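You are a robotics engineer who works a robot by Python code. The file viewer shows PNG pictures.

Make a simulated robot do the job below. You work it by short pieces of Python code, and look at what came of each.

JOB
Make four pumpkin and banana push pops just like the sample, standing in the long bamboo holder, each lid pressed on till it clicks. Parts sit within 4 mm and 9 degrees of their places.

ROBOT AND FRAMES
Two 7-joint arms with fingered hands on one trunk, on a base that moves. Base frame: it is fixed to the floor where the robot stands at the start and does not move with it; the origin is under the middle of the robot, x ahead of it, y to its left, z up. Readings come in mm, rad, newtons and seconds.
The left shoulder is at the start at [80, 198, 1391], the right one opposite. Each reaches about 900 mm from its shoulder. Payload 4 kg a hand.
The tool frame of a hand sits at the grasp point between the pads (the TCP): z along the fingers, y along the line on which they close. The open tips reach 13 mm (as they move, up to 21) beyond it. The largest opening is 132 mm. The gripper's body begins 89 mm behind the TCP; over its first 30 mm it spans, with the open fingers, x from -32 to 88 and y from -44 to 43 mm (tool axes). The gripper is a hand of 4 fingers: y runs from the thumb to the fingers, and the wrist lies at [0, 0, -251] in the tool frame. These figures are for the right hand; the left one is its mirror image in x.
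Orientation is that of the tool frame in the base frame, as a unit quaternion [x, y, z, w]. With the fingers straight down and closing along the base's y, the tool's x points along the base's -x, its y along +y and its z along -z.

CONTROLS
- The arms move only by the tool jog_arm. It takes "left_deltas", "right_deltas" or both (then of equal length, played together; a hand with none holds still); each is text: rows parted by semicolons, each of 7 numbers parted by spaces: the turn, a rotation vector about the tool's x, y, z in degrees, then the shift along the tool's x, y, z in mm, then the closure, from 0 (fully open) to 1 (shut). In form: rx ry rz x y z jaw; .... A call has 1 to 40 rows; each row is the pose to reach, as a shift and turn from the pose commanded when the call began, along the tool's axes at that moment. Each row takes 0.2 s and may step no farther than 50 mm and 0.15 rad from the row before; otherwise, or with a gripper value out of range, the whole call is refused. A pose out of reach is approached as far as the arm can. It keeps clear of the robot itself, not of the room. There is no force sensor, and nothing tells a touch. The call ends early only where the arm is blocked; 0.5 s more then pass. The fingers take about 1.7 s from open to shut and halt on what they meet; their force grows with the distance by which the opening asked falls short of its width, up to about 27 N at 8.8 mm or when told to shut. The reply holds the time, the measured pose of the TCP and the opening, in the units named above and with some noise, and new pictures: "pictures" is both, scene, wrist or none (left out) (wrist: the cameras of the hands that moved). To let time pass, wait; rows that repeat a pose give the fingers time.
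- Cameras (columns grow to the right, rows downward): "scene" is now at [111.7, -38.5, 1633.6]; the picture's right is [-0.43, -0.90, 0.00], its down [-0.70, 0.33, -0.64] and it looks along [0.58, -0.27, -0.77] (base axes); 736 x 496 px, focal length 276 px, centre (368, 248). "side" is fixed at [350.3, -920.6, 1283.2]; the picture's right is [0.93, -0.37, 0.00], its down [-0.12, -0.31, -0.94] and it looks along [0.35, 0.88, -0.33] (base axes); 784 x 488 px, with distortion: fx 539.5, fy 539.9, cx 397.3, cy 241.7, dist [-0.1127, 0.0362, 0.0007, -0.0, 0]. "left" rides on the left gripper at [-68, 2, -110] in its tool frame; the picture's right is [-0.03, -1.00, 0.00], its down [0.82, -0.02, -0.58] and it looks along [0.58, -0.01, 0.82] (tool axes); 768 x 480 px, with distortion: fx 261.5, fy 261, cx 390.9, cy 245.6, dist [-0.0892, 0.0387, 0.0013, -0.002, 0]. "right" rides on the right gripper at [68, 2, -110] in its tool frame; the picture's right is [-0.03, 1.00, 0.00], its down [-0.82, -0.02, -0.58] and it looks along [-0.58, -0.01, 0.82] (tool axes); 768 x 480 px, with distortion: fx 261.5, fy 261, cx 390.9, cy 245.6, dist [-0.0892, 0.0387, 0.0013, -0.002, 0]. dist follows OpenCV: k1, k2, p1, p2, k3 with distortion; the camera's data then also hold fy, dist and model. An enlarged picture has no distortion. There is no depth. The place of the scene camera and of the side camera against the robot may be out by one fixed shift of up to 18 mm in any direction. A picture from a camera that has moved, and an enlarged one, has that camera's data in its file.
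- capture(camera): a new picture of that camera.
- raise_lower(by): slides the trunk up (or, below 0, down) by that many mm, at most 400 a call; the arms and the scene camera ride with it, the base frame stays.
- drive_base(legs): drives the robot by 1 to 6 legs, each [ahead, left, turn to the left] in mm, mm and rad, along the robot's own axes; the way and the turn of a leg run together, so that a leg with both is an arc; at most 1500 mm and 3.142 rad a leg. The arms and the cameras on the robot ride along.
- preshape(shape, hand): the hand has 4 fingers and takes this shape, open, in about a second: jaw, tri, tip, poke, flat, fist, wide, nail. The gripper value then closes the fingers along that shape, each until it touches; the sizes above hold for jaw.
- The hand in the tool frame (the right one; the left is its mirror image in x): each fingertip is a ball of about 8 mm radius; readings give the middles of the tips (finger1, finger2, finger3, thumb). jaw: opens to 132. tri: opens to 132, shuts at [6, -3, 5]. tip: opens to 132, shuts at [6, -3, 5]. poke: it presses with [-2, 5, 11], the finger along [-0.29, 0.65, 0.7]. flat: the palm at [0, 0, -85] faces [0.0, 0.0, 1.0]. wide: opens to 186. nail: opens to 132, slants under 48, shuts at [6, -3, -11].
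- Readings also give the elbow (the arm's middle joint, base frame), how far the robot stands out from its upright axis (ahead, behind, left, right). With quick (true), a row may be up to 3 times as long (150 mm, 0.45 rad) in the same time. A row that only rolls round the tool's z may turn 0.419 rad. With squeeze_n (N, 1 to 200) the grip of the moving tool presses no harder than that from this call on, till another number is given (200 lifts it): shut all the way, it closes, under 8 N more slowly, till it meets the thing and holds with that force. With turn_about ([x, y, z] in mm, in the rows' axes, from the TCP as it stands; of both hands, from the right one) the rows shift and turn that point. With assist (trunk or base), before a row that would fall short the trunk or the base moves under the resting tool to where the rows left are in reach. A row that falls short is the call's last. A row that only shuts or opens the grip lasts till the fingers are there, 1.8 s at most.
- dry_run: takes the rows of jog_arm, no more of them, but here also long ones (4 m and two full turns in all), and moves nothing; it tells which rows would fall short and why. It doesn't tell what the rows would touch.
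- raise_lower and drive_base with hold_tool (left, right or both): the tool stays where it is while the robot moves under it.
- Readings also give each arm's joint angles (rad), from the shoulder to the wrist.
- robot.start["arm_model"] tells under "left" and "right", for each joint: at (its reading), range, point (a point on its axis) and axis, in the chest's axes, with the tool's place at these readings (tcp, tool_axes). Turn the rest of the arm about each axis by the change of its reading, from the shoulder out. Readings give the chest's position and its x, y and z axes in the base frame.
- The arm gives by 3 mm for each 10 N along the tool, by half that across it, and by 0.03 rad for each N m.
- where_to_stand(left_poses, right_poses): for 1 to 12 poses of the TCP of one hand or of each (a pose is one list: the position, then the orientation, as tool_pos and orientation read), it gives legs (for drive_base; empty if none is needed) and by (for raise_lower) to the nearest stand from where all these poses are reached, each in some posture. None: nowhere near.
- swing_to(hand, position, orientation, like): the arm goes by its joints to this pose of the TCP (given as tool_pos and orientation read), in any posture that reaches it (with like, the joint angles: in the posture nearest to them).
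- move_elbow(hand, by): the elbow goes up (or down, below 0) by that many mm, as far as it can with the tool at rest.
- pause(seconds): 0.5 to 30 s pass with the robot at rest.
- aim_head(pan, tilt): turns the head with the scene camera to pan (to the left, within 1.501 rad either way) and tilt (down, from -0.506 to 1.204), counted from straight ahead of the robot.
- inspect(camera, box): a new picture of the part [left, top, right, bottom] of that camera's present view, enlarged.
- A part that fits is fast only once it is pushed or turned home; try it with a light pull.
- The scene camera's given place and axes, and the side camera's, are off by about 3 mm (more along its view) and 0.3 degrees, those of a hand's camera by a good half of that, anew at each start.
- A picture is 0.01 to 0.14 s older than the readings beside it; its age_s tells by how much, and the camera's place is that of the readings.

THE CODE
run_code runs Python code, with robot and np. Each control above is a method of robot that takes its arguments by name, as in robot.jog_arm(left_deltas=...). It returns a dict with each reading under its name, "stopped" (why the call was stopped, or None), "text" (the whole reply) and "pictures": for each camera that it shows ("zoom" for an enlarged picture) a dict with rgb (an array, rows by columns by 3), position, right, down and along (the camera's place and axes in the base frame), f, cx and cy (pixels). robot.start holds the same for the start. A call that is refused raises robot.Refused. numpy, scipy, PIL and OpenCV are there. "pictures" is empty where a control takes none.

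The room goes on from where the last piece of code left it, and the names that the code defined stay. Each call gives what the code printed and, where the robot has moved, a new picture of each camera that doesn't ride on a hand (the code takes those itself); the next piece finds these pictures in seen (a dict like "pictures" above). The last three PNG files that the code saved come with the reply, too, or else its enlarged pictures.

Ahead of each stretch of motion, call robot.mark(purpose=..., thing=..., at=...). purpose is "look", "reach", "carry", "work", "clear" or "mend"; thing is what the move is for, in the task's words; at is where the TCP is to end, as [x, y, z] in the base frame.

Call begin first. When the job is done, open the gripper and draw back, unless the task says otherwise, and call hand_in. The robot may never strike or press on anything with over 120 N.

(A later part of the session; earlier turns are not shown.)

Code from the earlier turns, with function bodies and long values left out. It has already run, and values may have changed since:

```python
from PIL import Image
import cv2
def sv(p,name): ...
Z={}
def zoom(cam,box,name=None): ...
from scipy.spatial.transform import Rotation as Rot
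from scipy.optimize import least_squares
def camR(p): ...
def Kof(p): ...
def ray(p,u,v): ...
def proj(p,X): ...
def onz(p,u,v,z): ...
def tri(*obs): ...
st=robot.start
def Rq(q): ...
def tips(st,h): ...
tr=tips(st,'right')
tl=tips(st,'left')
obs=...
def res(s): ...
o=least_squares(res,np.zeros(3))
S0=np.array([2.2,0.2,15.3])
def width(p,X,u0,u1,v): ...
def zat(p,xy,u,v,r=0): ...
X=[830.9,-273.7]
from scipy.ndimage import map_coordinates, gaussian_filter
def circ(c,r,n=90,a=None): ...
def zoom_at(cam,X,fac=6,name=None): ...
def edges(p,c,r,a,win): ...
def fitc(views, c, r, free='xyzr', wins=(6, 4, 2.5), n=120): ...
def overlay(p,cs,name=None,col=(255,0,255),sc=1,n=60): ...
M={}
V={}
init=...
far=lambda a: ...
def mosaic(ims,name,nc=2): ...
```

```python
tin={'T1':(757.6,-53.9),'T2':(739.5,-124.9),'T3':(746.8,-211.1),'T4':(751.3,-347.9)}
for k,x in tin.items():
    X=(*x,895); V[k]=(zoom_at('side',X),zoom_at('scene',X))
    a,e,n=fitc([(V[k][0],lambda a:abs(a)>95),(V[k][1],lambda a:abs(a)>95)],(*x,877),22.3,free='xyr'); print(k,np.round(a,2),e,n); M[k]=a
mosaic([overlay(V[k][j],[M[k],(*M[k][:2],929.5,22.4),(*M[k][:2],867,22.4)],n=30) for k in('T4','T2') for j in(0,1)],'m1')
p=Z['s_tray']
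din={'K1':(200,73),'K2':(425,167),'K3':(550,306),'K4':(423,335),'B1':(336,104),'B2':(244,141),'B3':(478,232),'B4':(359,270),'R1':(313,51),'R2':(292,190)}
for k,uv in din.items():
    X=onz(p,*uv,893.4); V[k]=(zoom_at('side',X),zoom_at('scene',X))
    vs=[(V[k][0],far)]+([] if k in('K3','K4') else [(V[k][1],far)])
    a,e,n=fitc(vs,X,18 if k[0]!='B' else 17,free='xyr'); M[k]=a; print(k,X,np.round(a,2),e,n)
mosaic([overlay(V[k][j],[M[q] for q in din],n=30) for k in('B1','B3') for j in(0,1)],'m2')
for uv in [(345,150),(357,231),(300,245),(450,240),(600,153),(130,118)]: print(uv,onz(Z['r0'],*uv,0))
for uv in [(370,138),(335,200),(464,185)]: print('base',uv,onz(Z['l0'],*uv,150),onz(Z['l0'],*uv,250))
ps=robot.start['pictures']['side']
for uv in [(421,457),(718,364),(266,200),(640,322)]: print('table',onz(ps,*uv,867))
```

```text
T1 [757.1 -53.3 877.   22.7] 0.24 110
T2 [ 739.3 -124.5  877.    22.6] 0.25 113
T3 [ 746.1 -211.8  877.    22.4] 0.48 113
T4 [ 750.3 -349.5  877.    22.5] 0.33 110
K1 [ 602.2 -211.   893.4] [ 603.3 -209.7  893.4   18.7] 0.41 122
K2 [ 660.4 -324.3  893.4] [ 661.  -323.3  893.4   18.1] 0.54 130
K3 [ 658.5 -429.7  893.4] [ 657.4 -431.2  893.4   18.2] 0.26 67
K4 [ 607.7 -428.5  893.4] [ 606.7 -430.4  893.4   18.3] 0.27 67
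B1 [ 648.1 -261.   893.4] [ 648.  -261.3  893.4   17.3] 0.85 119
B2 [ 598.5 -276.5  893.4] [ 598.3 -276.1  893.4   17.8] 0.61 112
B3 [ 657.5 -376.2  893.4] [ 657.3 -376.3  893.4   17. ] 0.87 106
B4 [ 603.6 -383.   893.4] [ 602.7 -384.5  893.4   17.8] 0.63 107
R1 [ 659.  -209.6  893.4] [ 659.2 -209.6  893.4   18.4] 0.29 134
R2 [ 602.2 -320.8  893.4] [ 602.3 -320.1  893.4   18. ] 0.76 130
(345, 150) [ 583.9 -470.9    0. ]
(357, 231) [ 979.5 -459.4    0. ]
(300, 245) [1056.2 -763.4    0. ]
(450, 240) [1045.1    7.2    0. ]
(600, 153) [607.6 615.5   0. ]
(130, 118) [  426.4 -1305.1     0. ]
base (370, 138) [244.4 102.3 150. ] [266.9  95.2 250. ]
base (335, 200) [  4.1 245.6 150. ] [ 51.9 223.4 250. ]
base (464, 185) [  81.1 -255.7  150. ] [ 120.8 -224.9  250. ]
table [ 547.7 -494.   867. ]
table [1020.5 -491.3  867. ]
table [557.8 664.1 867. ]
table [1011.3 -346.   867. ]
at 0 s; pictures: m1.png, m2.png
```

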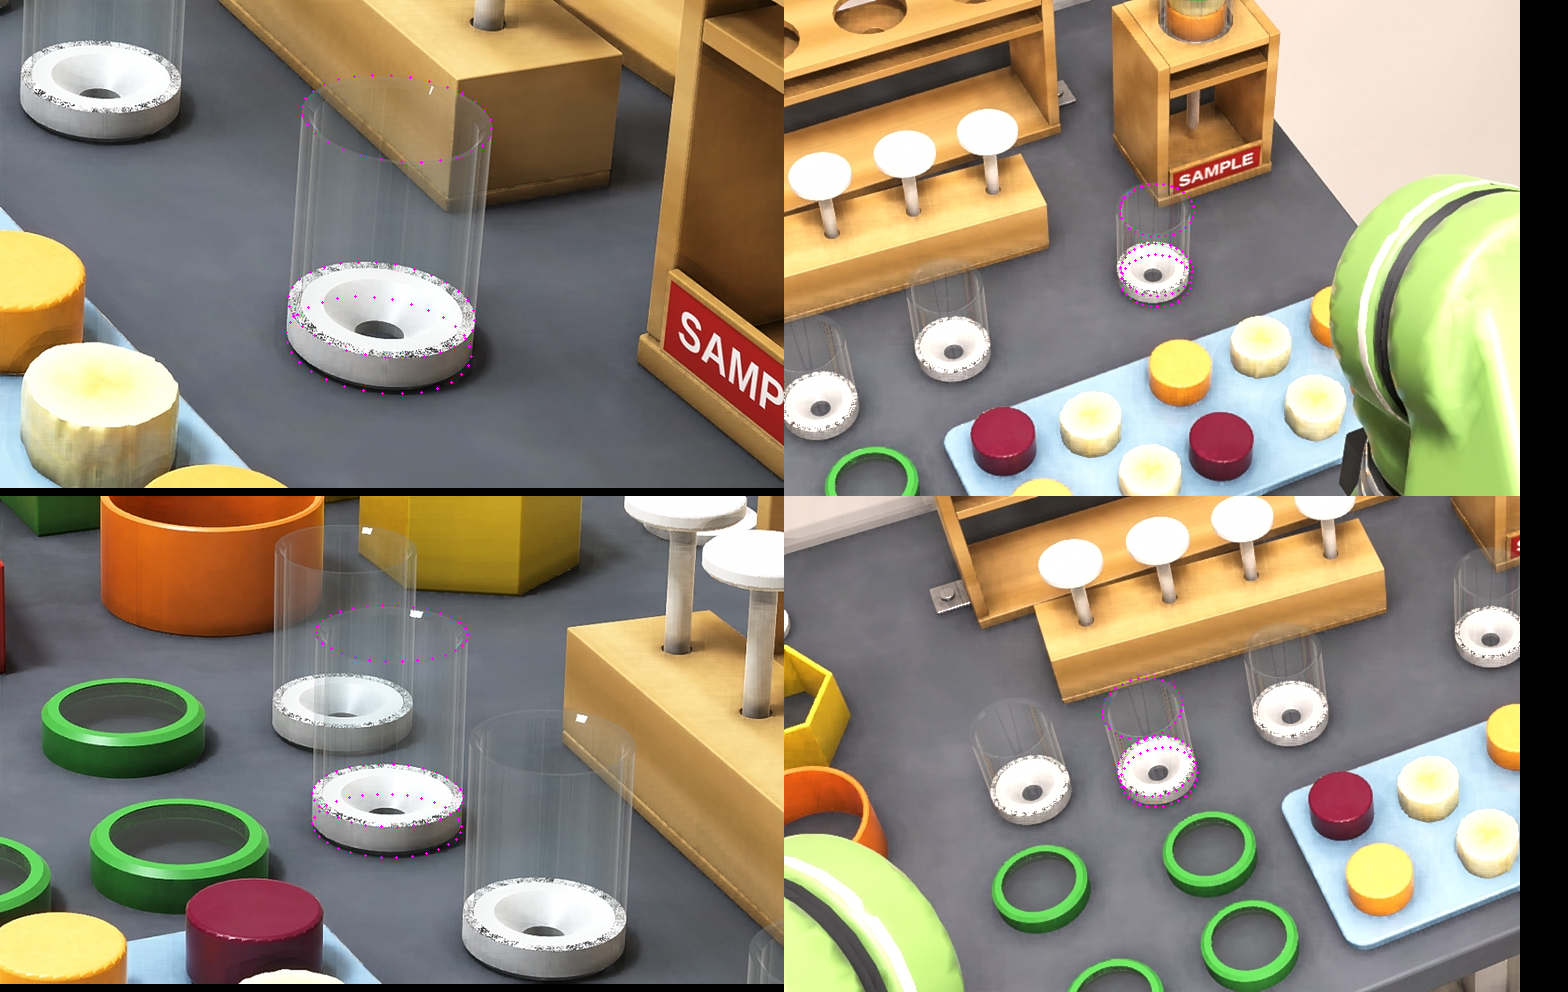

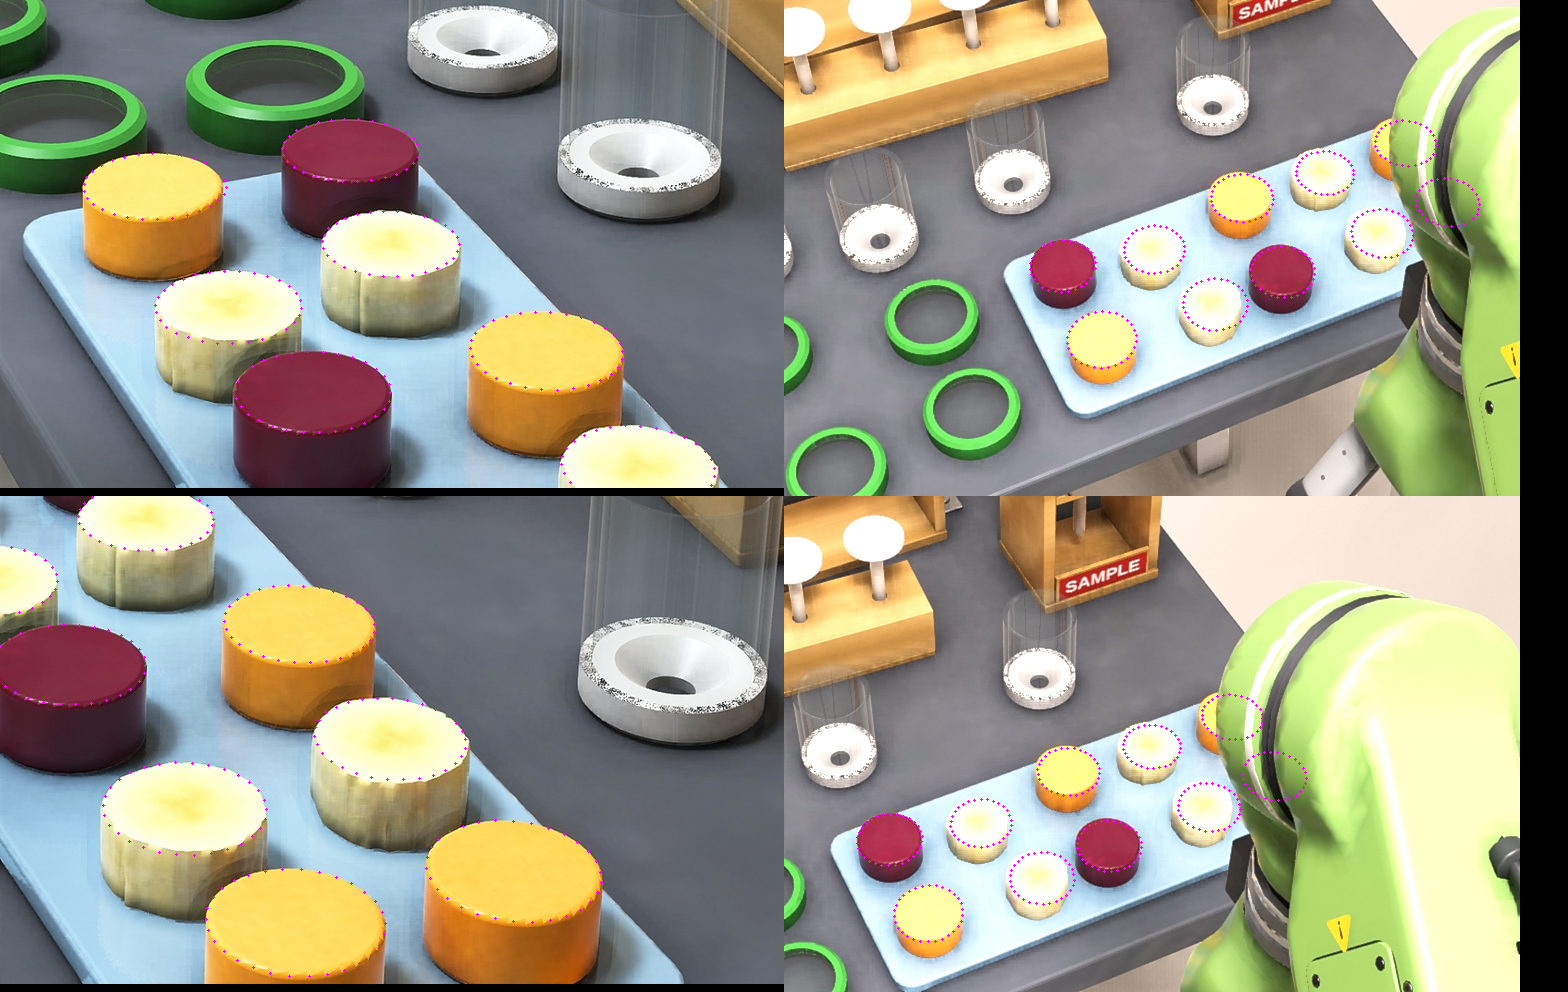

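```python
for k in ['B1','B2','B3','B4','K1','K2']:
    a,e,n=fitc([(V[k][0],far),(V[k][1],lambda a:abs(a)>70)],M[k][:3],M[k][3],free='xyzr'); print(k,np.round(a,2),e,n)
AM=st['arm_model']
def fk(q,h='right'):
    m=AM[h]; R=np.eye(3); t=np.zeros(3); pts=[]
    for i in range(7):
        a=np.array(m['axis'][i]); a/=np.linalg.norm(a); p=np.array(m['point'][i]); pts.append(R@p+t)
        Ri=Rot.from_rotvec(a*(q[i]-m['at'][i])).as_matrix(); t=t+R@(p-Ri@p); R=R@Ri
    return R@np.array(m['tcp'])+t, R@np.array(m['tool_axes']).T, pts
def Rdown(yaw):  # yaw 0 = start orientation; turn about base z in degrees
    return Rot.from_euler('z',yaw,degrees=True).as_matrix()@np.diag([-1.,1,-1])
def ik(P,R,chest,q0,h='right'):
    lo,hi=np.array(AM[h]['range']).T
    def f(q):
        p,r,_=fk(q,h); return np.r_[p+chest-P,300*Rot.from_matrix(r@R.T).as_rotvec(),0.3*(q-q0)]
    o=least_squares(f,np.clip(q0,lo+.021,hi-.021),bounds=(lo+.02,hi-.02)); return o.x,np.linalg.norm(o.fun[:6])
q0=np.array(st['right_joint angles'])
tests=[(603,-210,870),(603,-430,870),(596,-55,860),(603,-210,1000),(603,-430,960),(757,-53,900),(757,-53,1040),(835,-200,1100),(938,-100,1115),(938,-310,1115),(938,-100,1000),(938,-310,1000)]
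for dx in (280,330,380):
  for dz in (0,40):
    print(dx,dz,[round(ik(np.array(P,float),Rdown(-90),np.array([dx,0,1390+dz]),q0)[1]) for P in tests])
for yaw in(-90,90):
  for P in tests:
    q,e=ik(np.array(P,float),Rdown(yaw),np.array([330,0,1390]),q0); print(yaw,P,np.round(q*57.3),round(e))
qq=Rot.from_matrix(Rdown(-90)).as_quat()
print(robot.where_to_stand(right_poses=[[*map(float,P),*map(float,qq)] for P in tests])['text'])
```

```text
B1 [ 648.9 -259.3  892.1   17.5] 0.74 131
B2 [ 599.6 -274.4  891.7   18.7] 0.53 133
B3 [ 658.2 -374.8  891.8   17.5] 0.84 124
B4 [ 602.5 -384.9  893.8   17.7] 0.67 111
K1 [ 603.3 -209.7  893.2   18.9] 0.36 129
K2 [ 661.5 -322.3  892.5   18.4] 0.52 140
280 0 [0, 0, 0, 0, 0, 0, 0, 0, 0, 0, 0, 0]
280 40 [0, 0, 0, 0, 0, 0, 0, 0, 0, 0, 0, 0]
330 0 [0, 0, 0, 0, 0, 0, 0, 0, 0, 0, 0, 0]
330 40 [0, 0, 8, 0, 0, 0, 0, 0, 0, 0, 0, 0]
380 0 [0, 0, 12, 0, 0, 0, 0, 26, 0, 0, 0, 0]
380 40 [0, 0, 29, 0, 0, 0, 0, 0, 0, 0, 0, 0]
-90 (603, -210, 870) [  4. -44.  33. 112. 135. 126. 132.] 0
-90 (603, -430, 870) [ 50. -27.  40.  90. 133. 130.  83.] 0
-90 (596, -55, 860) [-37. -33.  28. 108. 134. 129. 171.] 0
-90 (603, -210, 1000) [  4. -59.  65. 112. 107. 163. 103.] 0
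-90 (603, -430, 960) [ 50. -29.  51.  96. 107. 163.  57.] 0
-90 (757, -53, 900) [-22.  -7.  30.  87. 125. 141. 148.] 0
-90 (757, -53, 1040) [-22. -25.  84.  59. 107. 163. 129.] 0
-90 (835, -200, 1100) [  0. -11.  94.  35. 107. 163. 106.] 0
-90 (938, -100, 1115) [-10.  29.  54.  36. 107. 163. 117.] 0
-90 (938, -310, 1115) [ 12.  30.  52.  36. 107. 163.  95.] 0
-90 (938, -100, 1000) [-10.  31.  22.  59. 122. 145. 132.] 0
-90 (938, -310, 1000) [ 12.  31.  24.  56. 124. 143. 111.] 0
90 (603, -210, 870) [  4. -56.  52.  99. 140. 118. -44.] 0
90 (603, -430, 870) [ 50. -38.  61.  75. 139. 121. -91.] 0
90 (596, -55, 860) [-37. -45.  49.  94. 139. 121.  -4.] 0
90 (603, -210, 1000) [  4. -65.  71. 108. 115. 153. -68.] 0
90 (603, -430, 960) [  50.  -47.   82.   72.  129.  136. -101.] 0
90 (757, -53, 900) [-22. -18.  53.  69. 132. 131. -25.] 0
90 (757, -53, 1040) [-22. -28.  89.  55. 114. 156. -44.] 0
90 (835, -200, 1100) [  0. -11.  94.  35. 107. 163. -73.] 0
90 (938, -100, 1115) [-10.  27.  59.  28. 114. 155. -55.] 0
90 (938, -310, 1115) [ 12.  28.  60.  26. 117. 152. -75.] 0
90 (938, -100, 1000) [-10.  24.  40.  42. 129. 136. -41.] 0
90 (938, -310, 1000) [ 12.  25.  41.  40. 130. 134. -62.] 0
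legs: [[300.0, 0.0, 0.0]]
by: 0.0
at 0 s; pictures: scene, side
```

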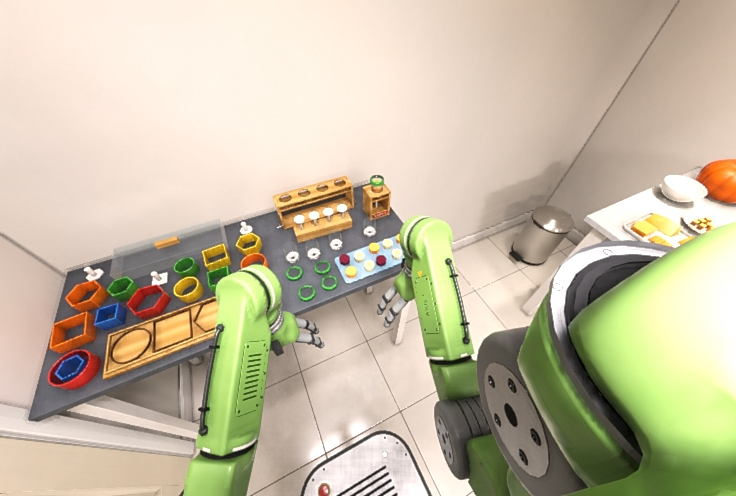

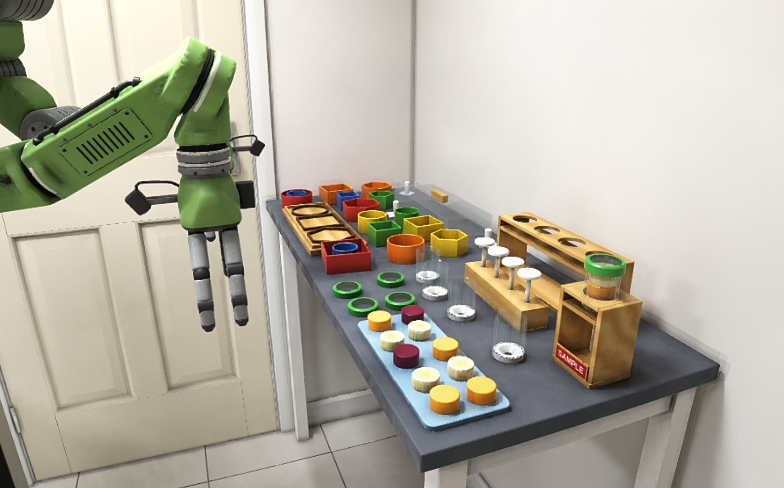

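```python
robot.mark(purpose='reach',thing='the first push pop tube',at=[755,-53,900])
r=robot.drive_base(legs=[[300,0,0]]); print(r['text']); last=r
for i in range(5):
    p=robot.capture(camera='right')['pictures']['right']; print(np.array(p['position']).round(2).tolist(),np.array(p['along']).round(4).tolist())
```

```text
time_s: 3.5
left_tool_pos: [683.7, 35.9, 987.3]
left_orientation: [-0.002, 1.0, 0.0, -0.001]
left_opening: 131.9
left_shape: jaw
left_fingertips: [[-18.0, 74.2, 5.5], [17.6, 73.5, 4.5], [18.3, -73.7, 4.9], [-17.8, -73.9, 4.6]]
left_joint angles: [-0.49, -0.496, 1.211, 1.309, 1.96, 2.737, -2.262]
left_elbow: [426.6, 170.2, 1137.6]
right_tool_pos: [663.3, -274.5, 986.8]
right_orientation: [-0.002, 1.0, 0.0, -0.003]
right_opening: 132.1
right_shape: jaw
right_fingertips: [[17.6, 74.1, 4.6], [-18.5, 74.3, 5.0], [-17.0, -74.0, 5.1], [17.5, -73.4, 4.9]]
right_joint angles: [0.272, -0.668, 1.18, 1.546, 1.854, 2.854, 0.01]
right_elbow: [386.0, -198.8, 1130.7]
trunk travel left (down, up): [-798.0, 42.0]
robot x, y, heading: [297.1, -2.5, 0.008]
stands out: [484.0, 275.0, 312.0, 360.0]
chest position: [298.6, -0.0, 1388.7]
chest axes: [[1.0, 0.0046, -0.0025], [-0.0046, 1.0, 0.0005], [0.0025, -0.0005, 1.0]]
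head pan, tilt: [-0.442, 0.878]
[596.8, -273.6, 1096.6] [0.5743, -0.0108, -0.8186]
[596.8, -273.6, 1096.6] [0.5743, -0.0108, -0.8186]
[596.8, -273.6, 1096.6] [0.5743, -0.0108, -0.8186]
[596.8, -273.6, 1096.6] [0.5743, -0.0108, -0.8186]
[596.8, -273.6, 1096.6] [0.5743, -0.0108, -0.8186]
at 4 s; pictures: scene, side
```

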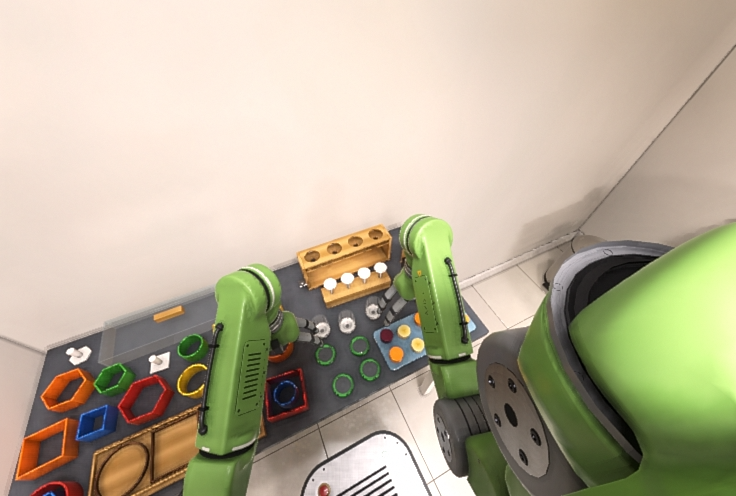

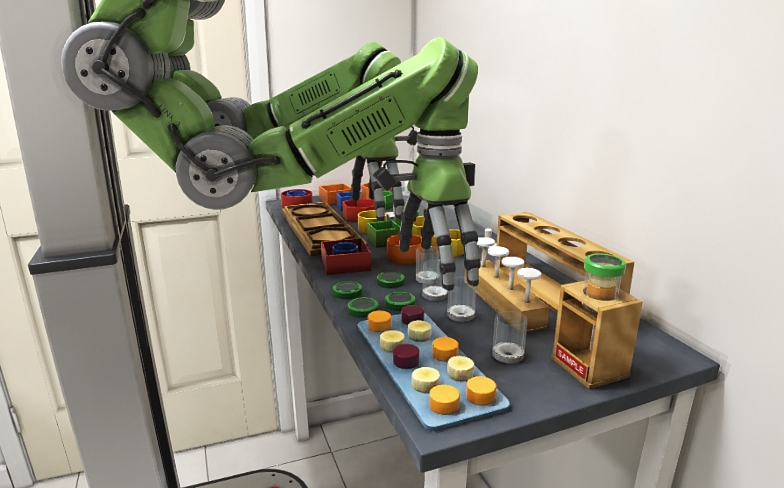

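```python
p=robot.capture(camera='right')['pictures']['right']; Z['r1']=p
def shifted(k,s=S0): return np.r_[M[k][:3]-s,M[k][3]]
overlay(p,[shifted(k) for k in M],'m1',sc=2,n=24)
p2=zoom('scene',[290,220,440,410]); overlay(p2,[M[k] for k in M],'m2',sc=2,n=24)
p3=zoom('side',[385,190,515,300],'s_hand2'); print(proj(p3,tips(last,'right')+S0))
```

```text
[[187.3 256.4]
 [281.3 244.8]
 [484.1 401.9]
 [380.  417.4]]
at 4 s; pictures: m1.png, m2.png, s_hand2.png
```

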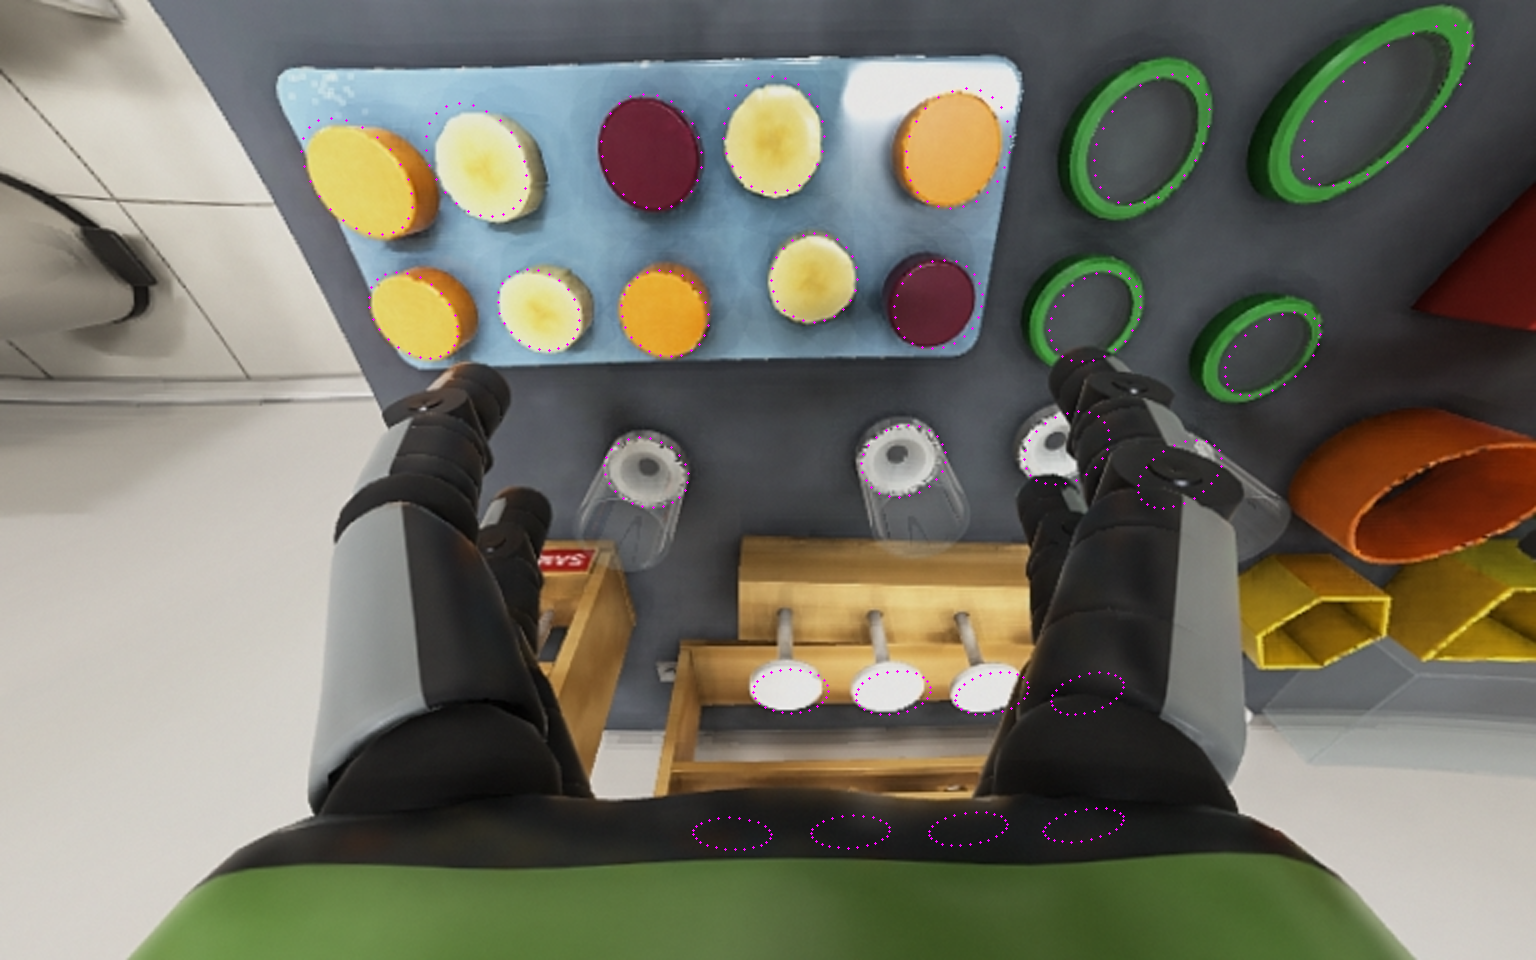

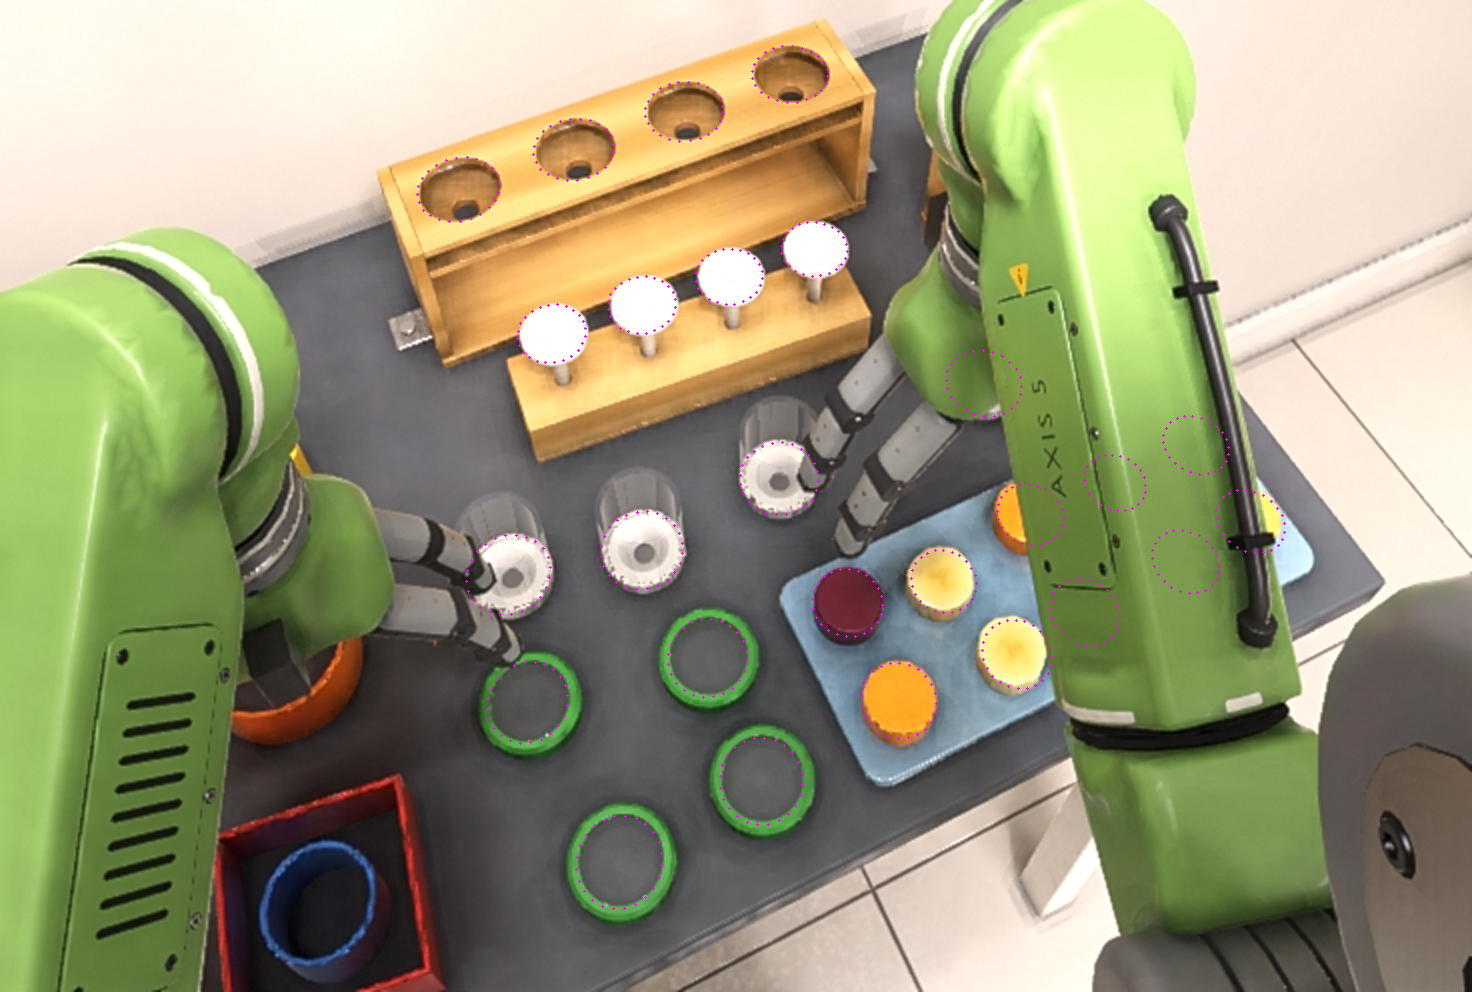

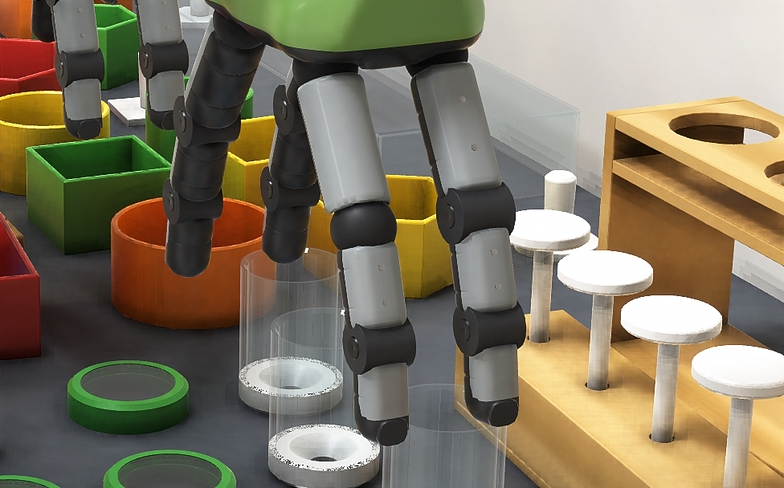

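```python
def dense(pts,rad):
    pts=[np.array(p,float) for p in pts]; out=[pts[0]]; key=[0]
    rads=rad if hasattr(rad,'__len__') else [rad]*len(pts)
    def line(a,b):
        n=max(2,int(np.linalg.norm(b-a)/0.5)); return list(a+(b-a)*np.linspace(0,1,n)[1:,None])
    for i in range(1,len(pts)-1):
        a,b,c=pts[i-1],pts[i],pts[i+1]; la,lc=np.linalg.norm(b-a),np.linalg.norm(c-b)
        ra=min(rads[i-1],la*(0.95 if i==1 else .5)); rc=min(rads[i-1],lc*(0.95 if i==len(pts)-2 else .5))
        s=b+(a-b)/la*ra; e=b+(c-b)/lc*rc; out+=line(out[-1],s)
        t=np.linspace(0,1,max(4,int((ra+rc)*2)))[1:,None]; bz=list((1-t)**2*s+2*t*(1-t)*b+t**2*e); key.append(len(out)+len(bz)//2); out+=bz
    out+=line(out[-1],pts[-1]); key.append(len(out)-1)
    P=np.array(out); s=np.r_[0,np.cumsum(np.linalg.norm(np.diff(P,axis=0),axis=1)+1e-6)]
    return P,s,s[key]
def timing(s,vmax,acc,slow0=None,slow1=None,nmin=1):
    L=s[-1]; v=np.full(len(s),float(vmax))
    if slow0: v[s<slow0[0]]=slow0[1]
    if slow1: v[s>L-slow1[0]]=slow1[1]
    v[0]=v[-1]=min(1.5,vmax); ds=np.diff(s)
    for i in range(1,len(s)): v[i]=min(v[i],np.sqrt(v[i-1]**2+2*acc*ds[i-1]))
    for i in range(len(s)-2,-1,-1): v[i]=min(v[i],np.sqrt(v[i+1]**2+2*acc*ds[i]))
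    t=np.r_[0,np.cumsum(2*ds/(v[1:]+v[:-1]))]; n=max(nmin,int(np.ceil(t[-1])))
    return np.interp(np.arange(1,n+1)*t[-1]/n,t,s)
JAW={'right':0.,'left':0.}
def pose(h='right'): return np.array(last[h+'_tool_pos'],float),Rq(last[h+'_orientation'])
def rows(pts,R=None,jaw=None,h='right',rad=35,vmax=45,acc=16,slow0=None,slow1=None,nmin=1,jspan=(0,1),rspan=(0,1),start=None,tail=0):
    p0,R0=start or pose(h); P,s,key=dense([p0]+list(pts),rad); ss=timing(s,vmax,acc,slow0,slow1,nmin); n=len(ss)
    X=np.c_[[np.interp(ss,s,P[:,k]) for k in range(3)]].T
    rv=np.zeros(3) if R is None else Rot.from_matrix(R0.T@R).as_rotvec(degrees=True)
    j0=JAW[h]; j1=j0 if jaw is None else jaw; u=np.arange(1,n+1)/n; out=[]
    for x,t in zip(X,u):
        fr=np.clip((t-rspan[0])/(rspan[1]-rspan[0]),0,1); fr=0.6*fr+0.4*fr*fr*(3-2*fr); fj=np.clip((t-jspan[0])/(jspan[1]-jspan[0]),0,1)
        out.append([*(rv*fr),*(R0.T@(x-p0)),j0+(j1-j0)*fj])
    return out+[out[-1]]*tail
def txt(rs): return '; '.join(' '.join('%.3f'%v for v in r) for r in rs)
LOG=[]
def play(rs,left=None,**kw):
    global last
    a=dict(right_deltas=txt(rs),**kw)
    if left: a['left_deltas']=txt(left)
    last=robot.jog_arm(**a); JAW['right']=rs[-1][6]; LOG.append({k:v for k,v in last.items() if k not in('pictures','text')})
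    p,R=pose(); e=Rot.from_matrix(R@RD.T).as_rotvec(degrees=True)
    print('t',last['time_s'],'n',len(rs),'pos',p,'tilt',np.round(e,2).tolist(),'open',last['right_opening'],'q6',last['right_joint angles'][5],'STOP '+str(last['stopped']) if last['stopped'] else '')
    return last
RD=Rdown(90)
tgt=np.array([754.7,-54.5,955])
rr=rows([tgt+[-15,-30,25],tgt],R=RD,jaw=0.55,nmin=14,rad=60)
ll=rows([[580,260,990]],h='left',nmin=len(rr))
print(len(rr),len(ll)); print(robot.dry_run(right_deltas=txt(rr),left_deltas=txt(ll))['text'])
```

```text
14 14
left hand would fall short: row 11, 12, 13, 14 (row 11: the arm would meet the robot's body; short by 17.0 mm and 0.0 rad; no clear posture reaches the last pose from here; it does with the base 71.0 mm ahead and 71.0 to the left; it does with the tool turned by [0.192, 0.192, 0.0] rad about the base axes; with assist the robot looks for a place from which the rows are in reach)
left fingertips at the last pose, as now bent (base frame): [[596.0, 335.0, 985.0], [560.0, 334.0, 985.0], [561.0, 186.0, 985.0], [597.0, 187.0, 985.0]]
right fingertips at the last pose, as now bent (base frame): [[680.0, -73.0, 951.0], [680.0, -37.0, 951.0], [828.0, -37.0, 951.0], [828.0, -73.0, 951.0]]
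at 4 s; pictures: scene, side
```

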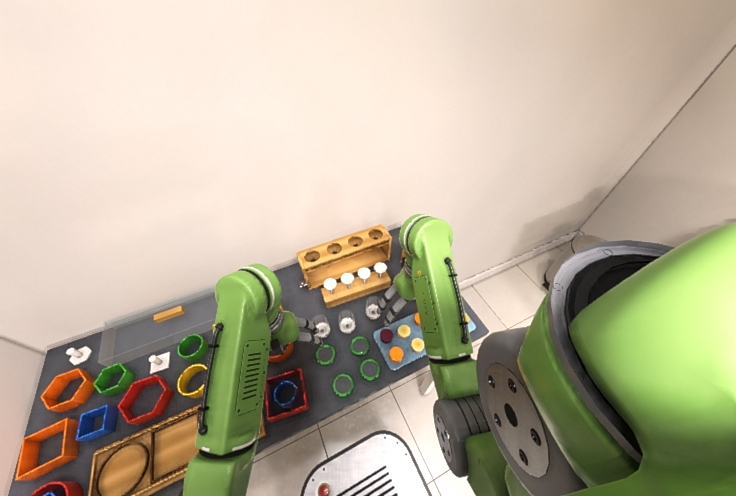

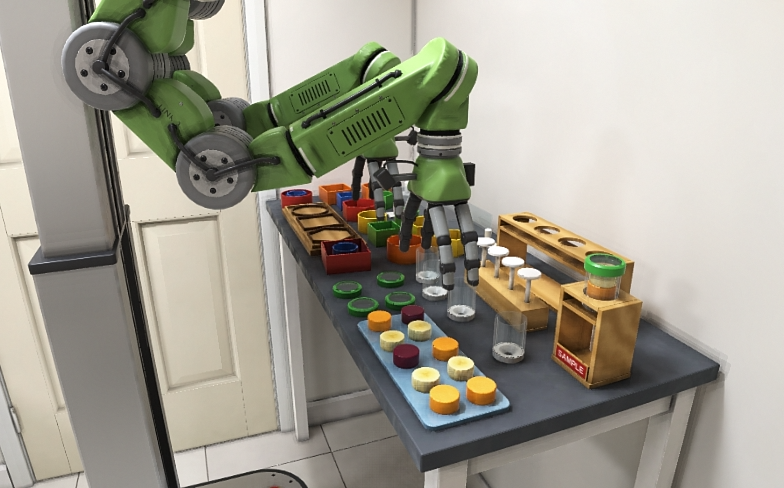

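```python
ll=rows([[690,265,987]],h='left',nmin=len(rr))
print(robot.dry_run(right_deltas=txt(rr),left_deltas=txt(ll))['text'])
def dry(pts,R=None):
    p0,R0=pose(); rv=Rot.from_matrix(R0.T@(RD if R is None else R)).as_rotvec(degrees=True)
    return robot.dry_run(right_deltas=txt([[*rv,*(R0.T@(np.array(x)-p0)),.7] for x in pts]))['text'].split('right fingertips')[0]
for pts in [[(750,-200,990),(601,-210,940),(601,-210,875),(601,-210,940),(800,-200,1050),(936,-100,1050)],
            [(750,-200,990),(596,-275,940),(596,-275,875),(596,-275,970)],
            [(750,-200,990),(605,-430,940),(605,-430,875),(605,-430,990),(800,-300,1050)],
            [(750,-200,990),(599,-132,940),(599,-132,865),(599,-132,940)],
            [(750,-200,990),(594,-55,940),(594,-55,865),(594,-55,940)],
            [(750,-200,990),(835,-170,940),(835,-170,1060),(880,-170,1110),(936,-100,1110),(936,-100,1000),(936,-310,1110),(936,-310,1000)]]:
    print(pts[1],dry(pts))
```

```text
every row is in reach
left fingertips at the last pose, as now bent (base frame): [[706.0, 340.0, 982.0], [670.0, 340.0, 982.0], [671.0, 192.0, 982.0], [707.0, 192.0, 982.0]]
right fingertips at the last pose, as now bent (base frame): [[680.0, -73.0, 951.0], [680.0, -37.0, 951.0], [828.0, -37.0, 951.0], [828.0, -73.0, 951.0]]
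(601, -210, 940) every row is in reach

(596, -275, 940) right hand would fall short: row 2, 4 (row 2: the arm would meet the robot's body; short by 104.0 mm and 0.0 rad; no clear posture reaches the last pose from here; it does with the base 0.0 mm ahead and 100.0 to the left; it does with the tool turned by [-0.192, -0.192, 0.0] rad about the base axes; with assist the robot looks for a place from which the rows are in reach)

(605, -430, 940) every row is in reach

(599, -132, 940) every row is in reach

(594, -55, 940) every row is in reach

(835, -170, 940) every row is in reach
at 4 s; pictures: scene, side
```

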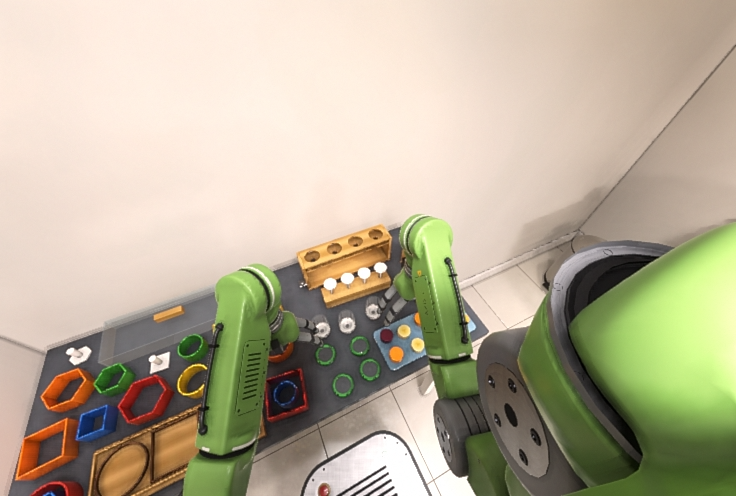

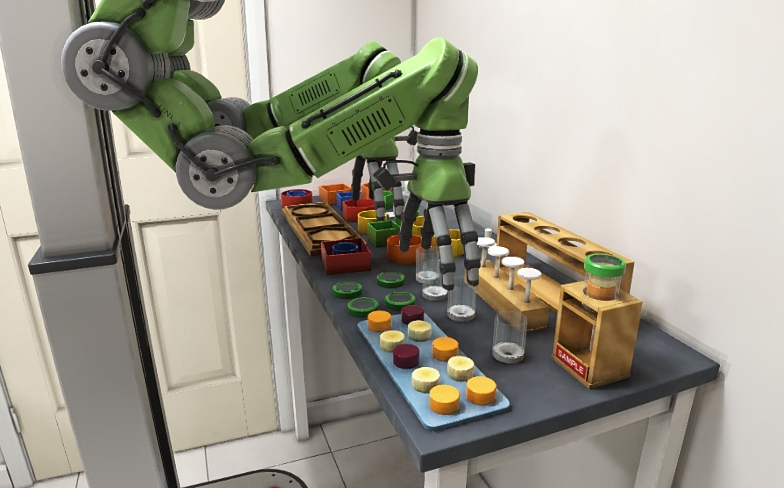

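```python
robot.mark(purpose='reach',thing='the first push pop tube',at=[755,-54,900])
play(rr,left=ll); print(last['right_fingertips'],last['chest position'],last['right_joint angles'])
def hand(name=None):
    p=robot.capture(camera='right')['pictures']['right']; p['tool']=pose()
    if name: Z[name]=p
    return p
p=hand('r2'); overlay(p,[shifted(k) for k in M],'m1',sc=2,n=24)
zoom_at('side',pose()[0]+S0,name='s2'); print(proj(Z['s2'],tips(last,'right')+S0))
```

```text
t 7.8 n 14 pos [753.9 -55.1 954.8] tilt [-0.08, -0.24, 0.16] open 59.5 q6 2.489 
[[18.0, 38.5, 5.2], [-17.3, 37.8, 4.4], [-18.3, -37.1, 5.1], [17.9, -37.6, 4.6]] [297.6, 1.1, 1387.7] [-0.356, -0.271, 1.073, 1.126, 2.164, 2.489, -0.618]
[[299.1 291.7]
 [256.4 255. ]
 [470.  228. ]
 [523.  259.2]]
at 8 s; pictures: scene, side, m1.png, s2.png
```

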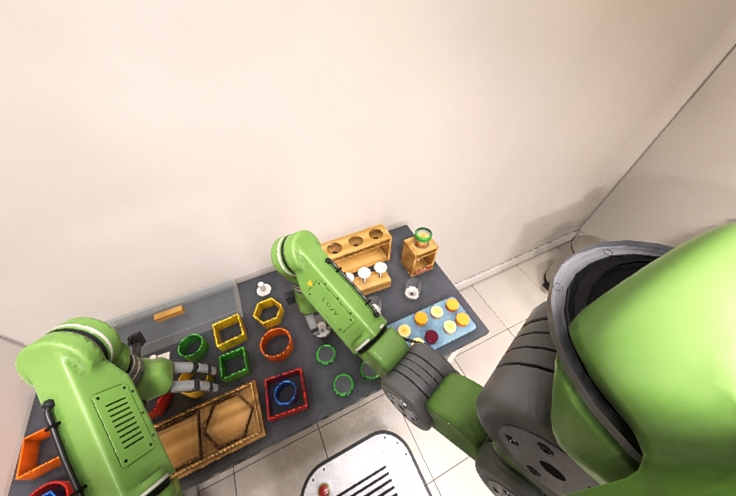

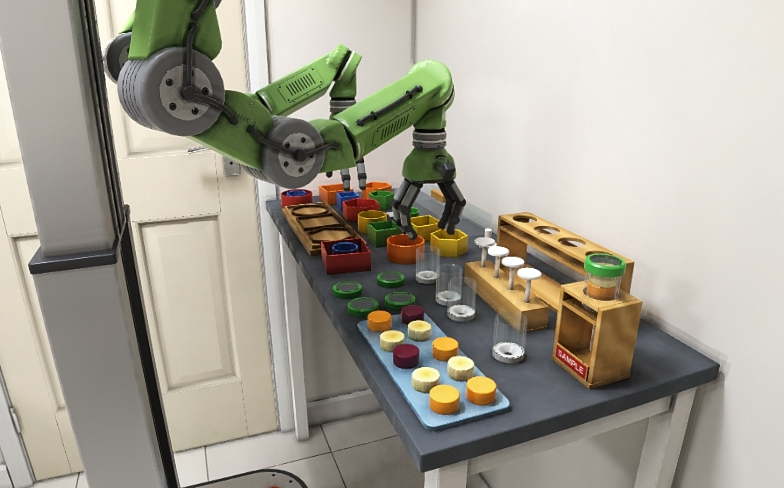

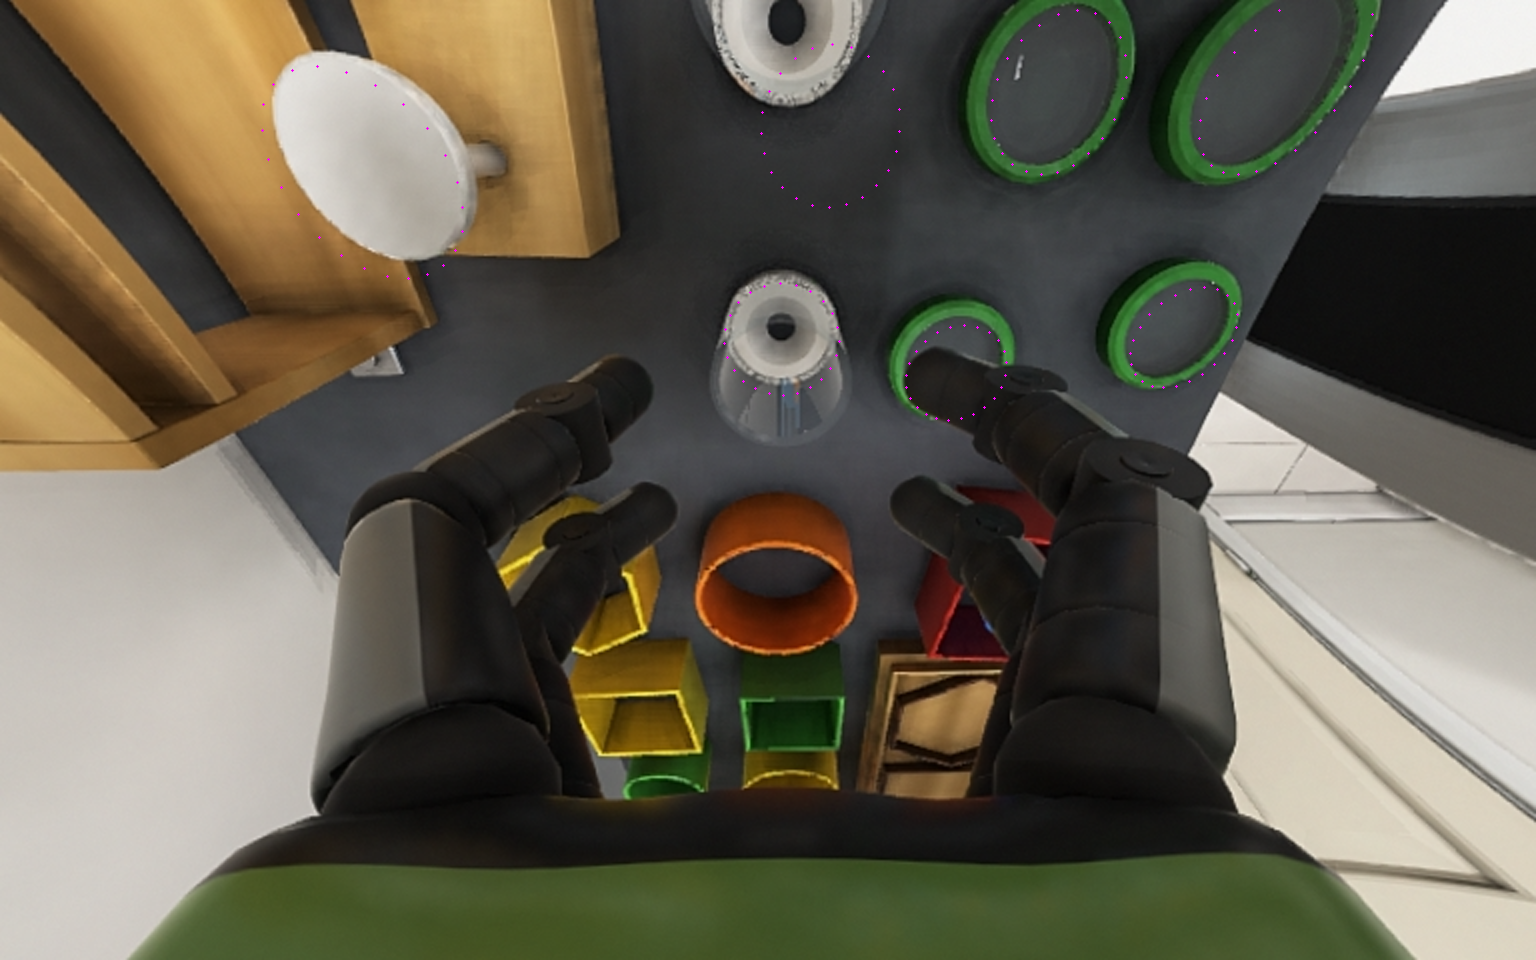

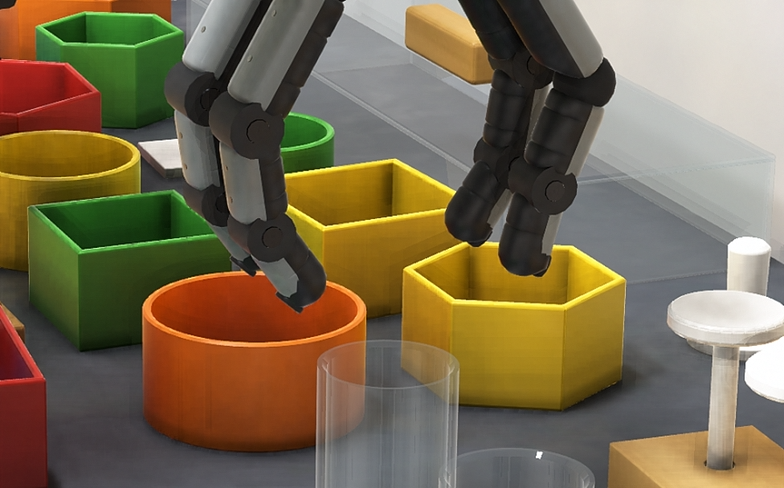

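```python
p=zoom('side',[325,200,645,435],'s3'); overlay(p,[M[k] for k in M],'m1',sc=2,n=24)
p=zoom('scene',[300,215,490,400],'h3'); overlay(p,[M[k] for k in M],'m2',sc=2,n=24)
print(onz(Z['r2'],394,10,857)+S0)
```

```text
[ 752.3 -153.7  872.3]
at 8 s; pictures: m1.png, h3.png, m2.png
```

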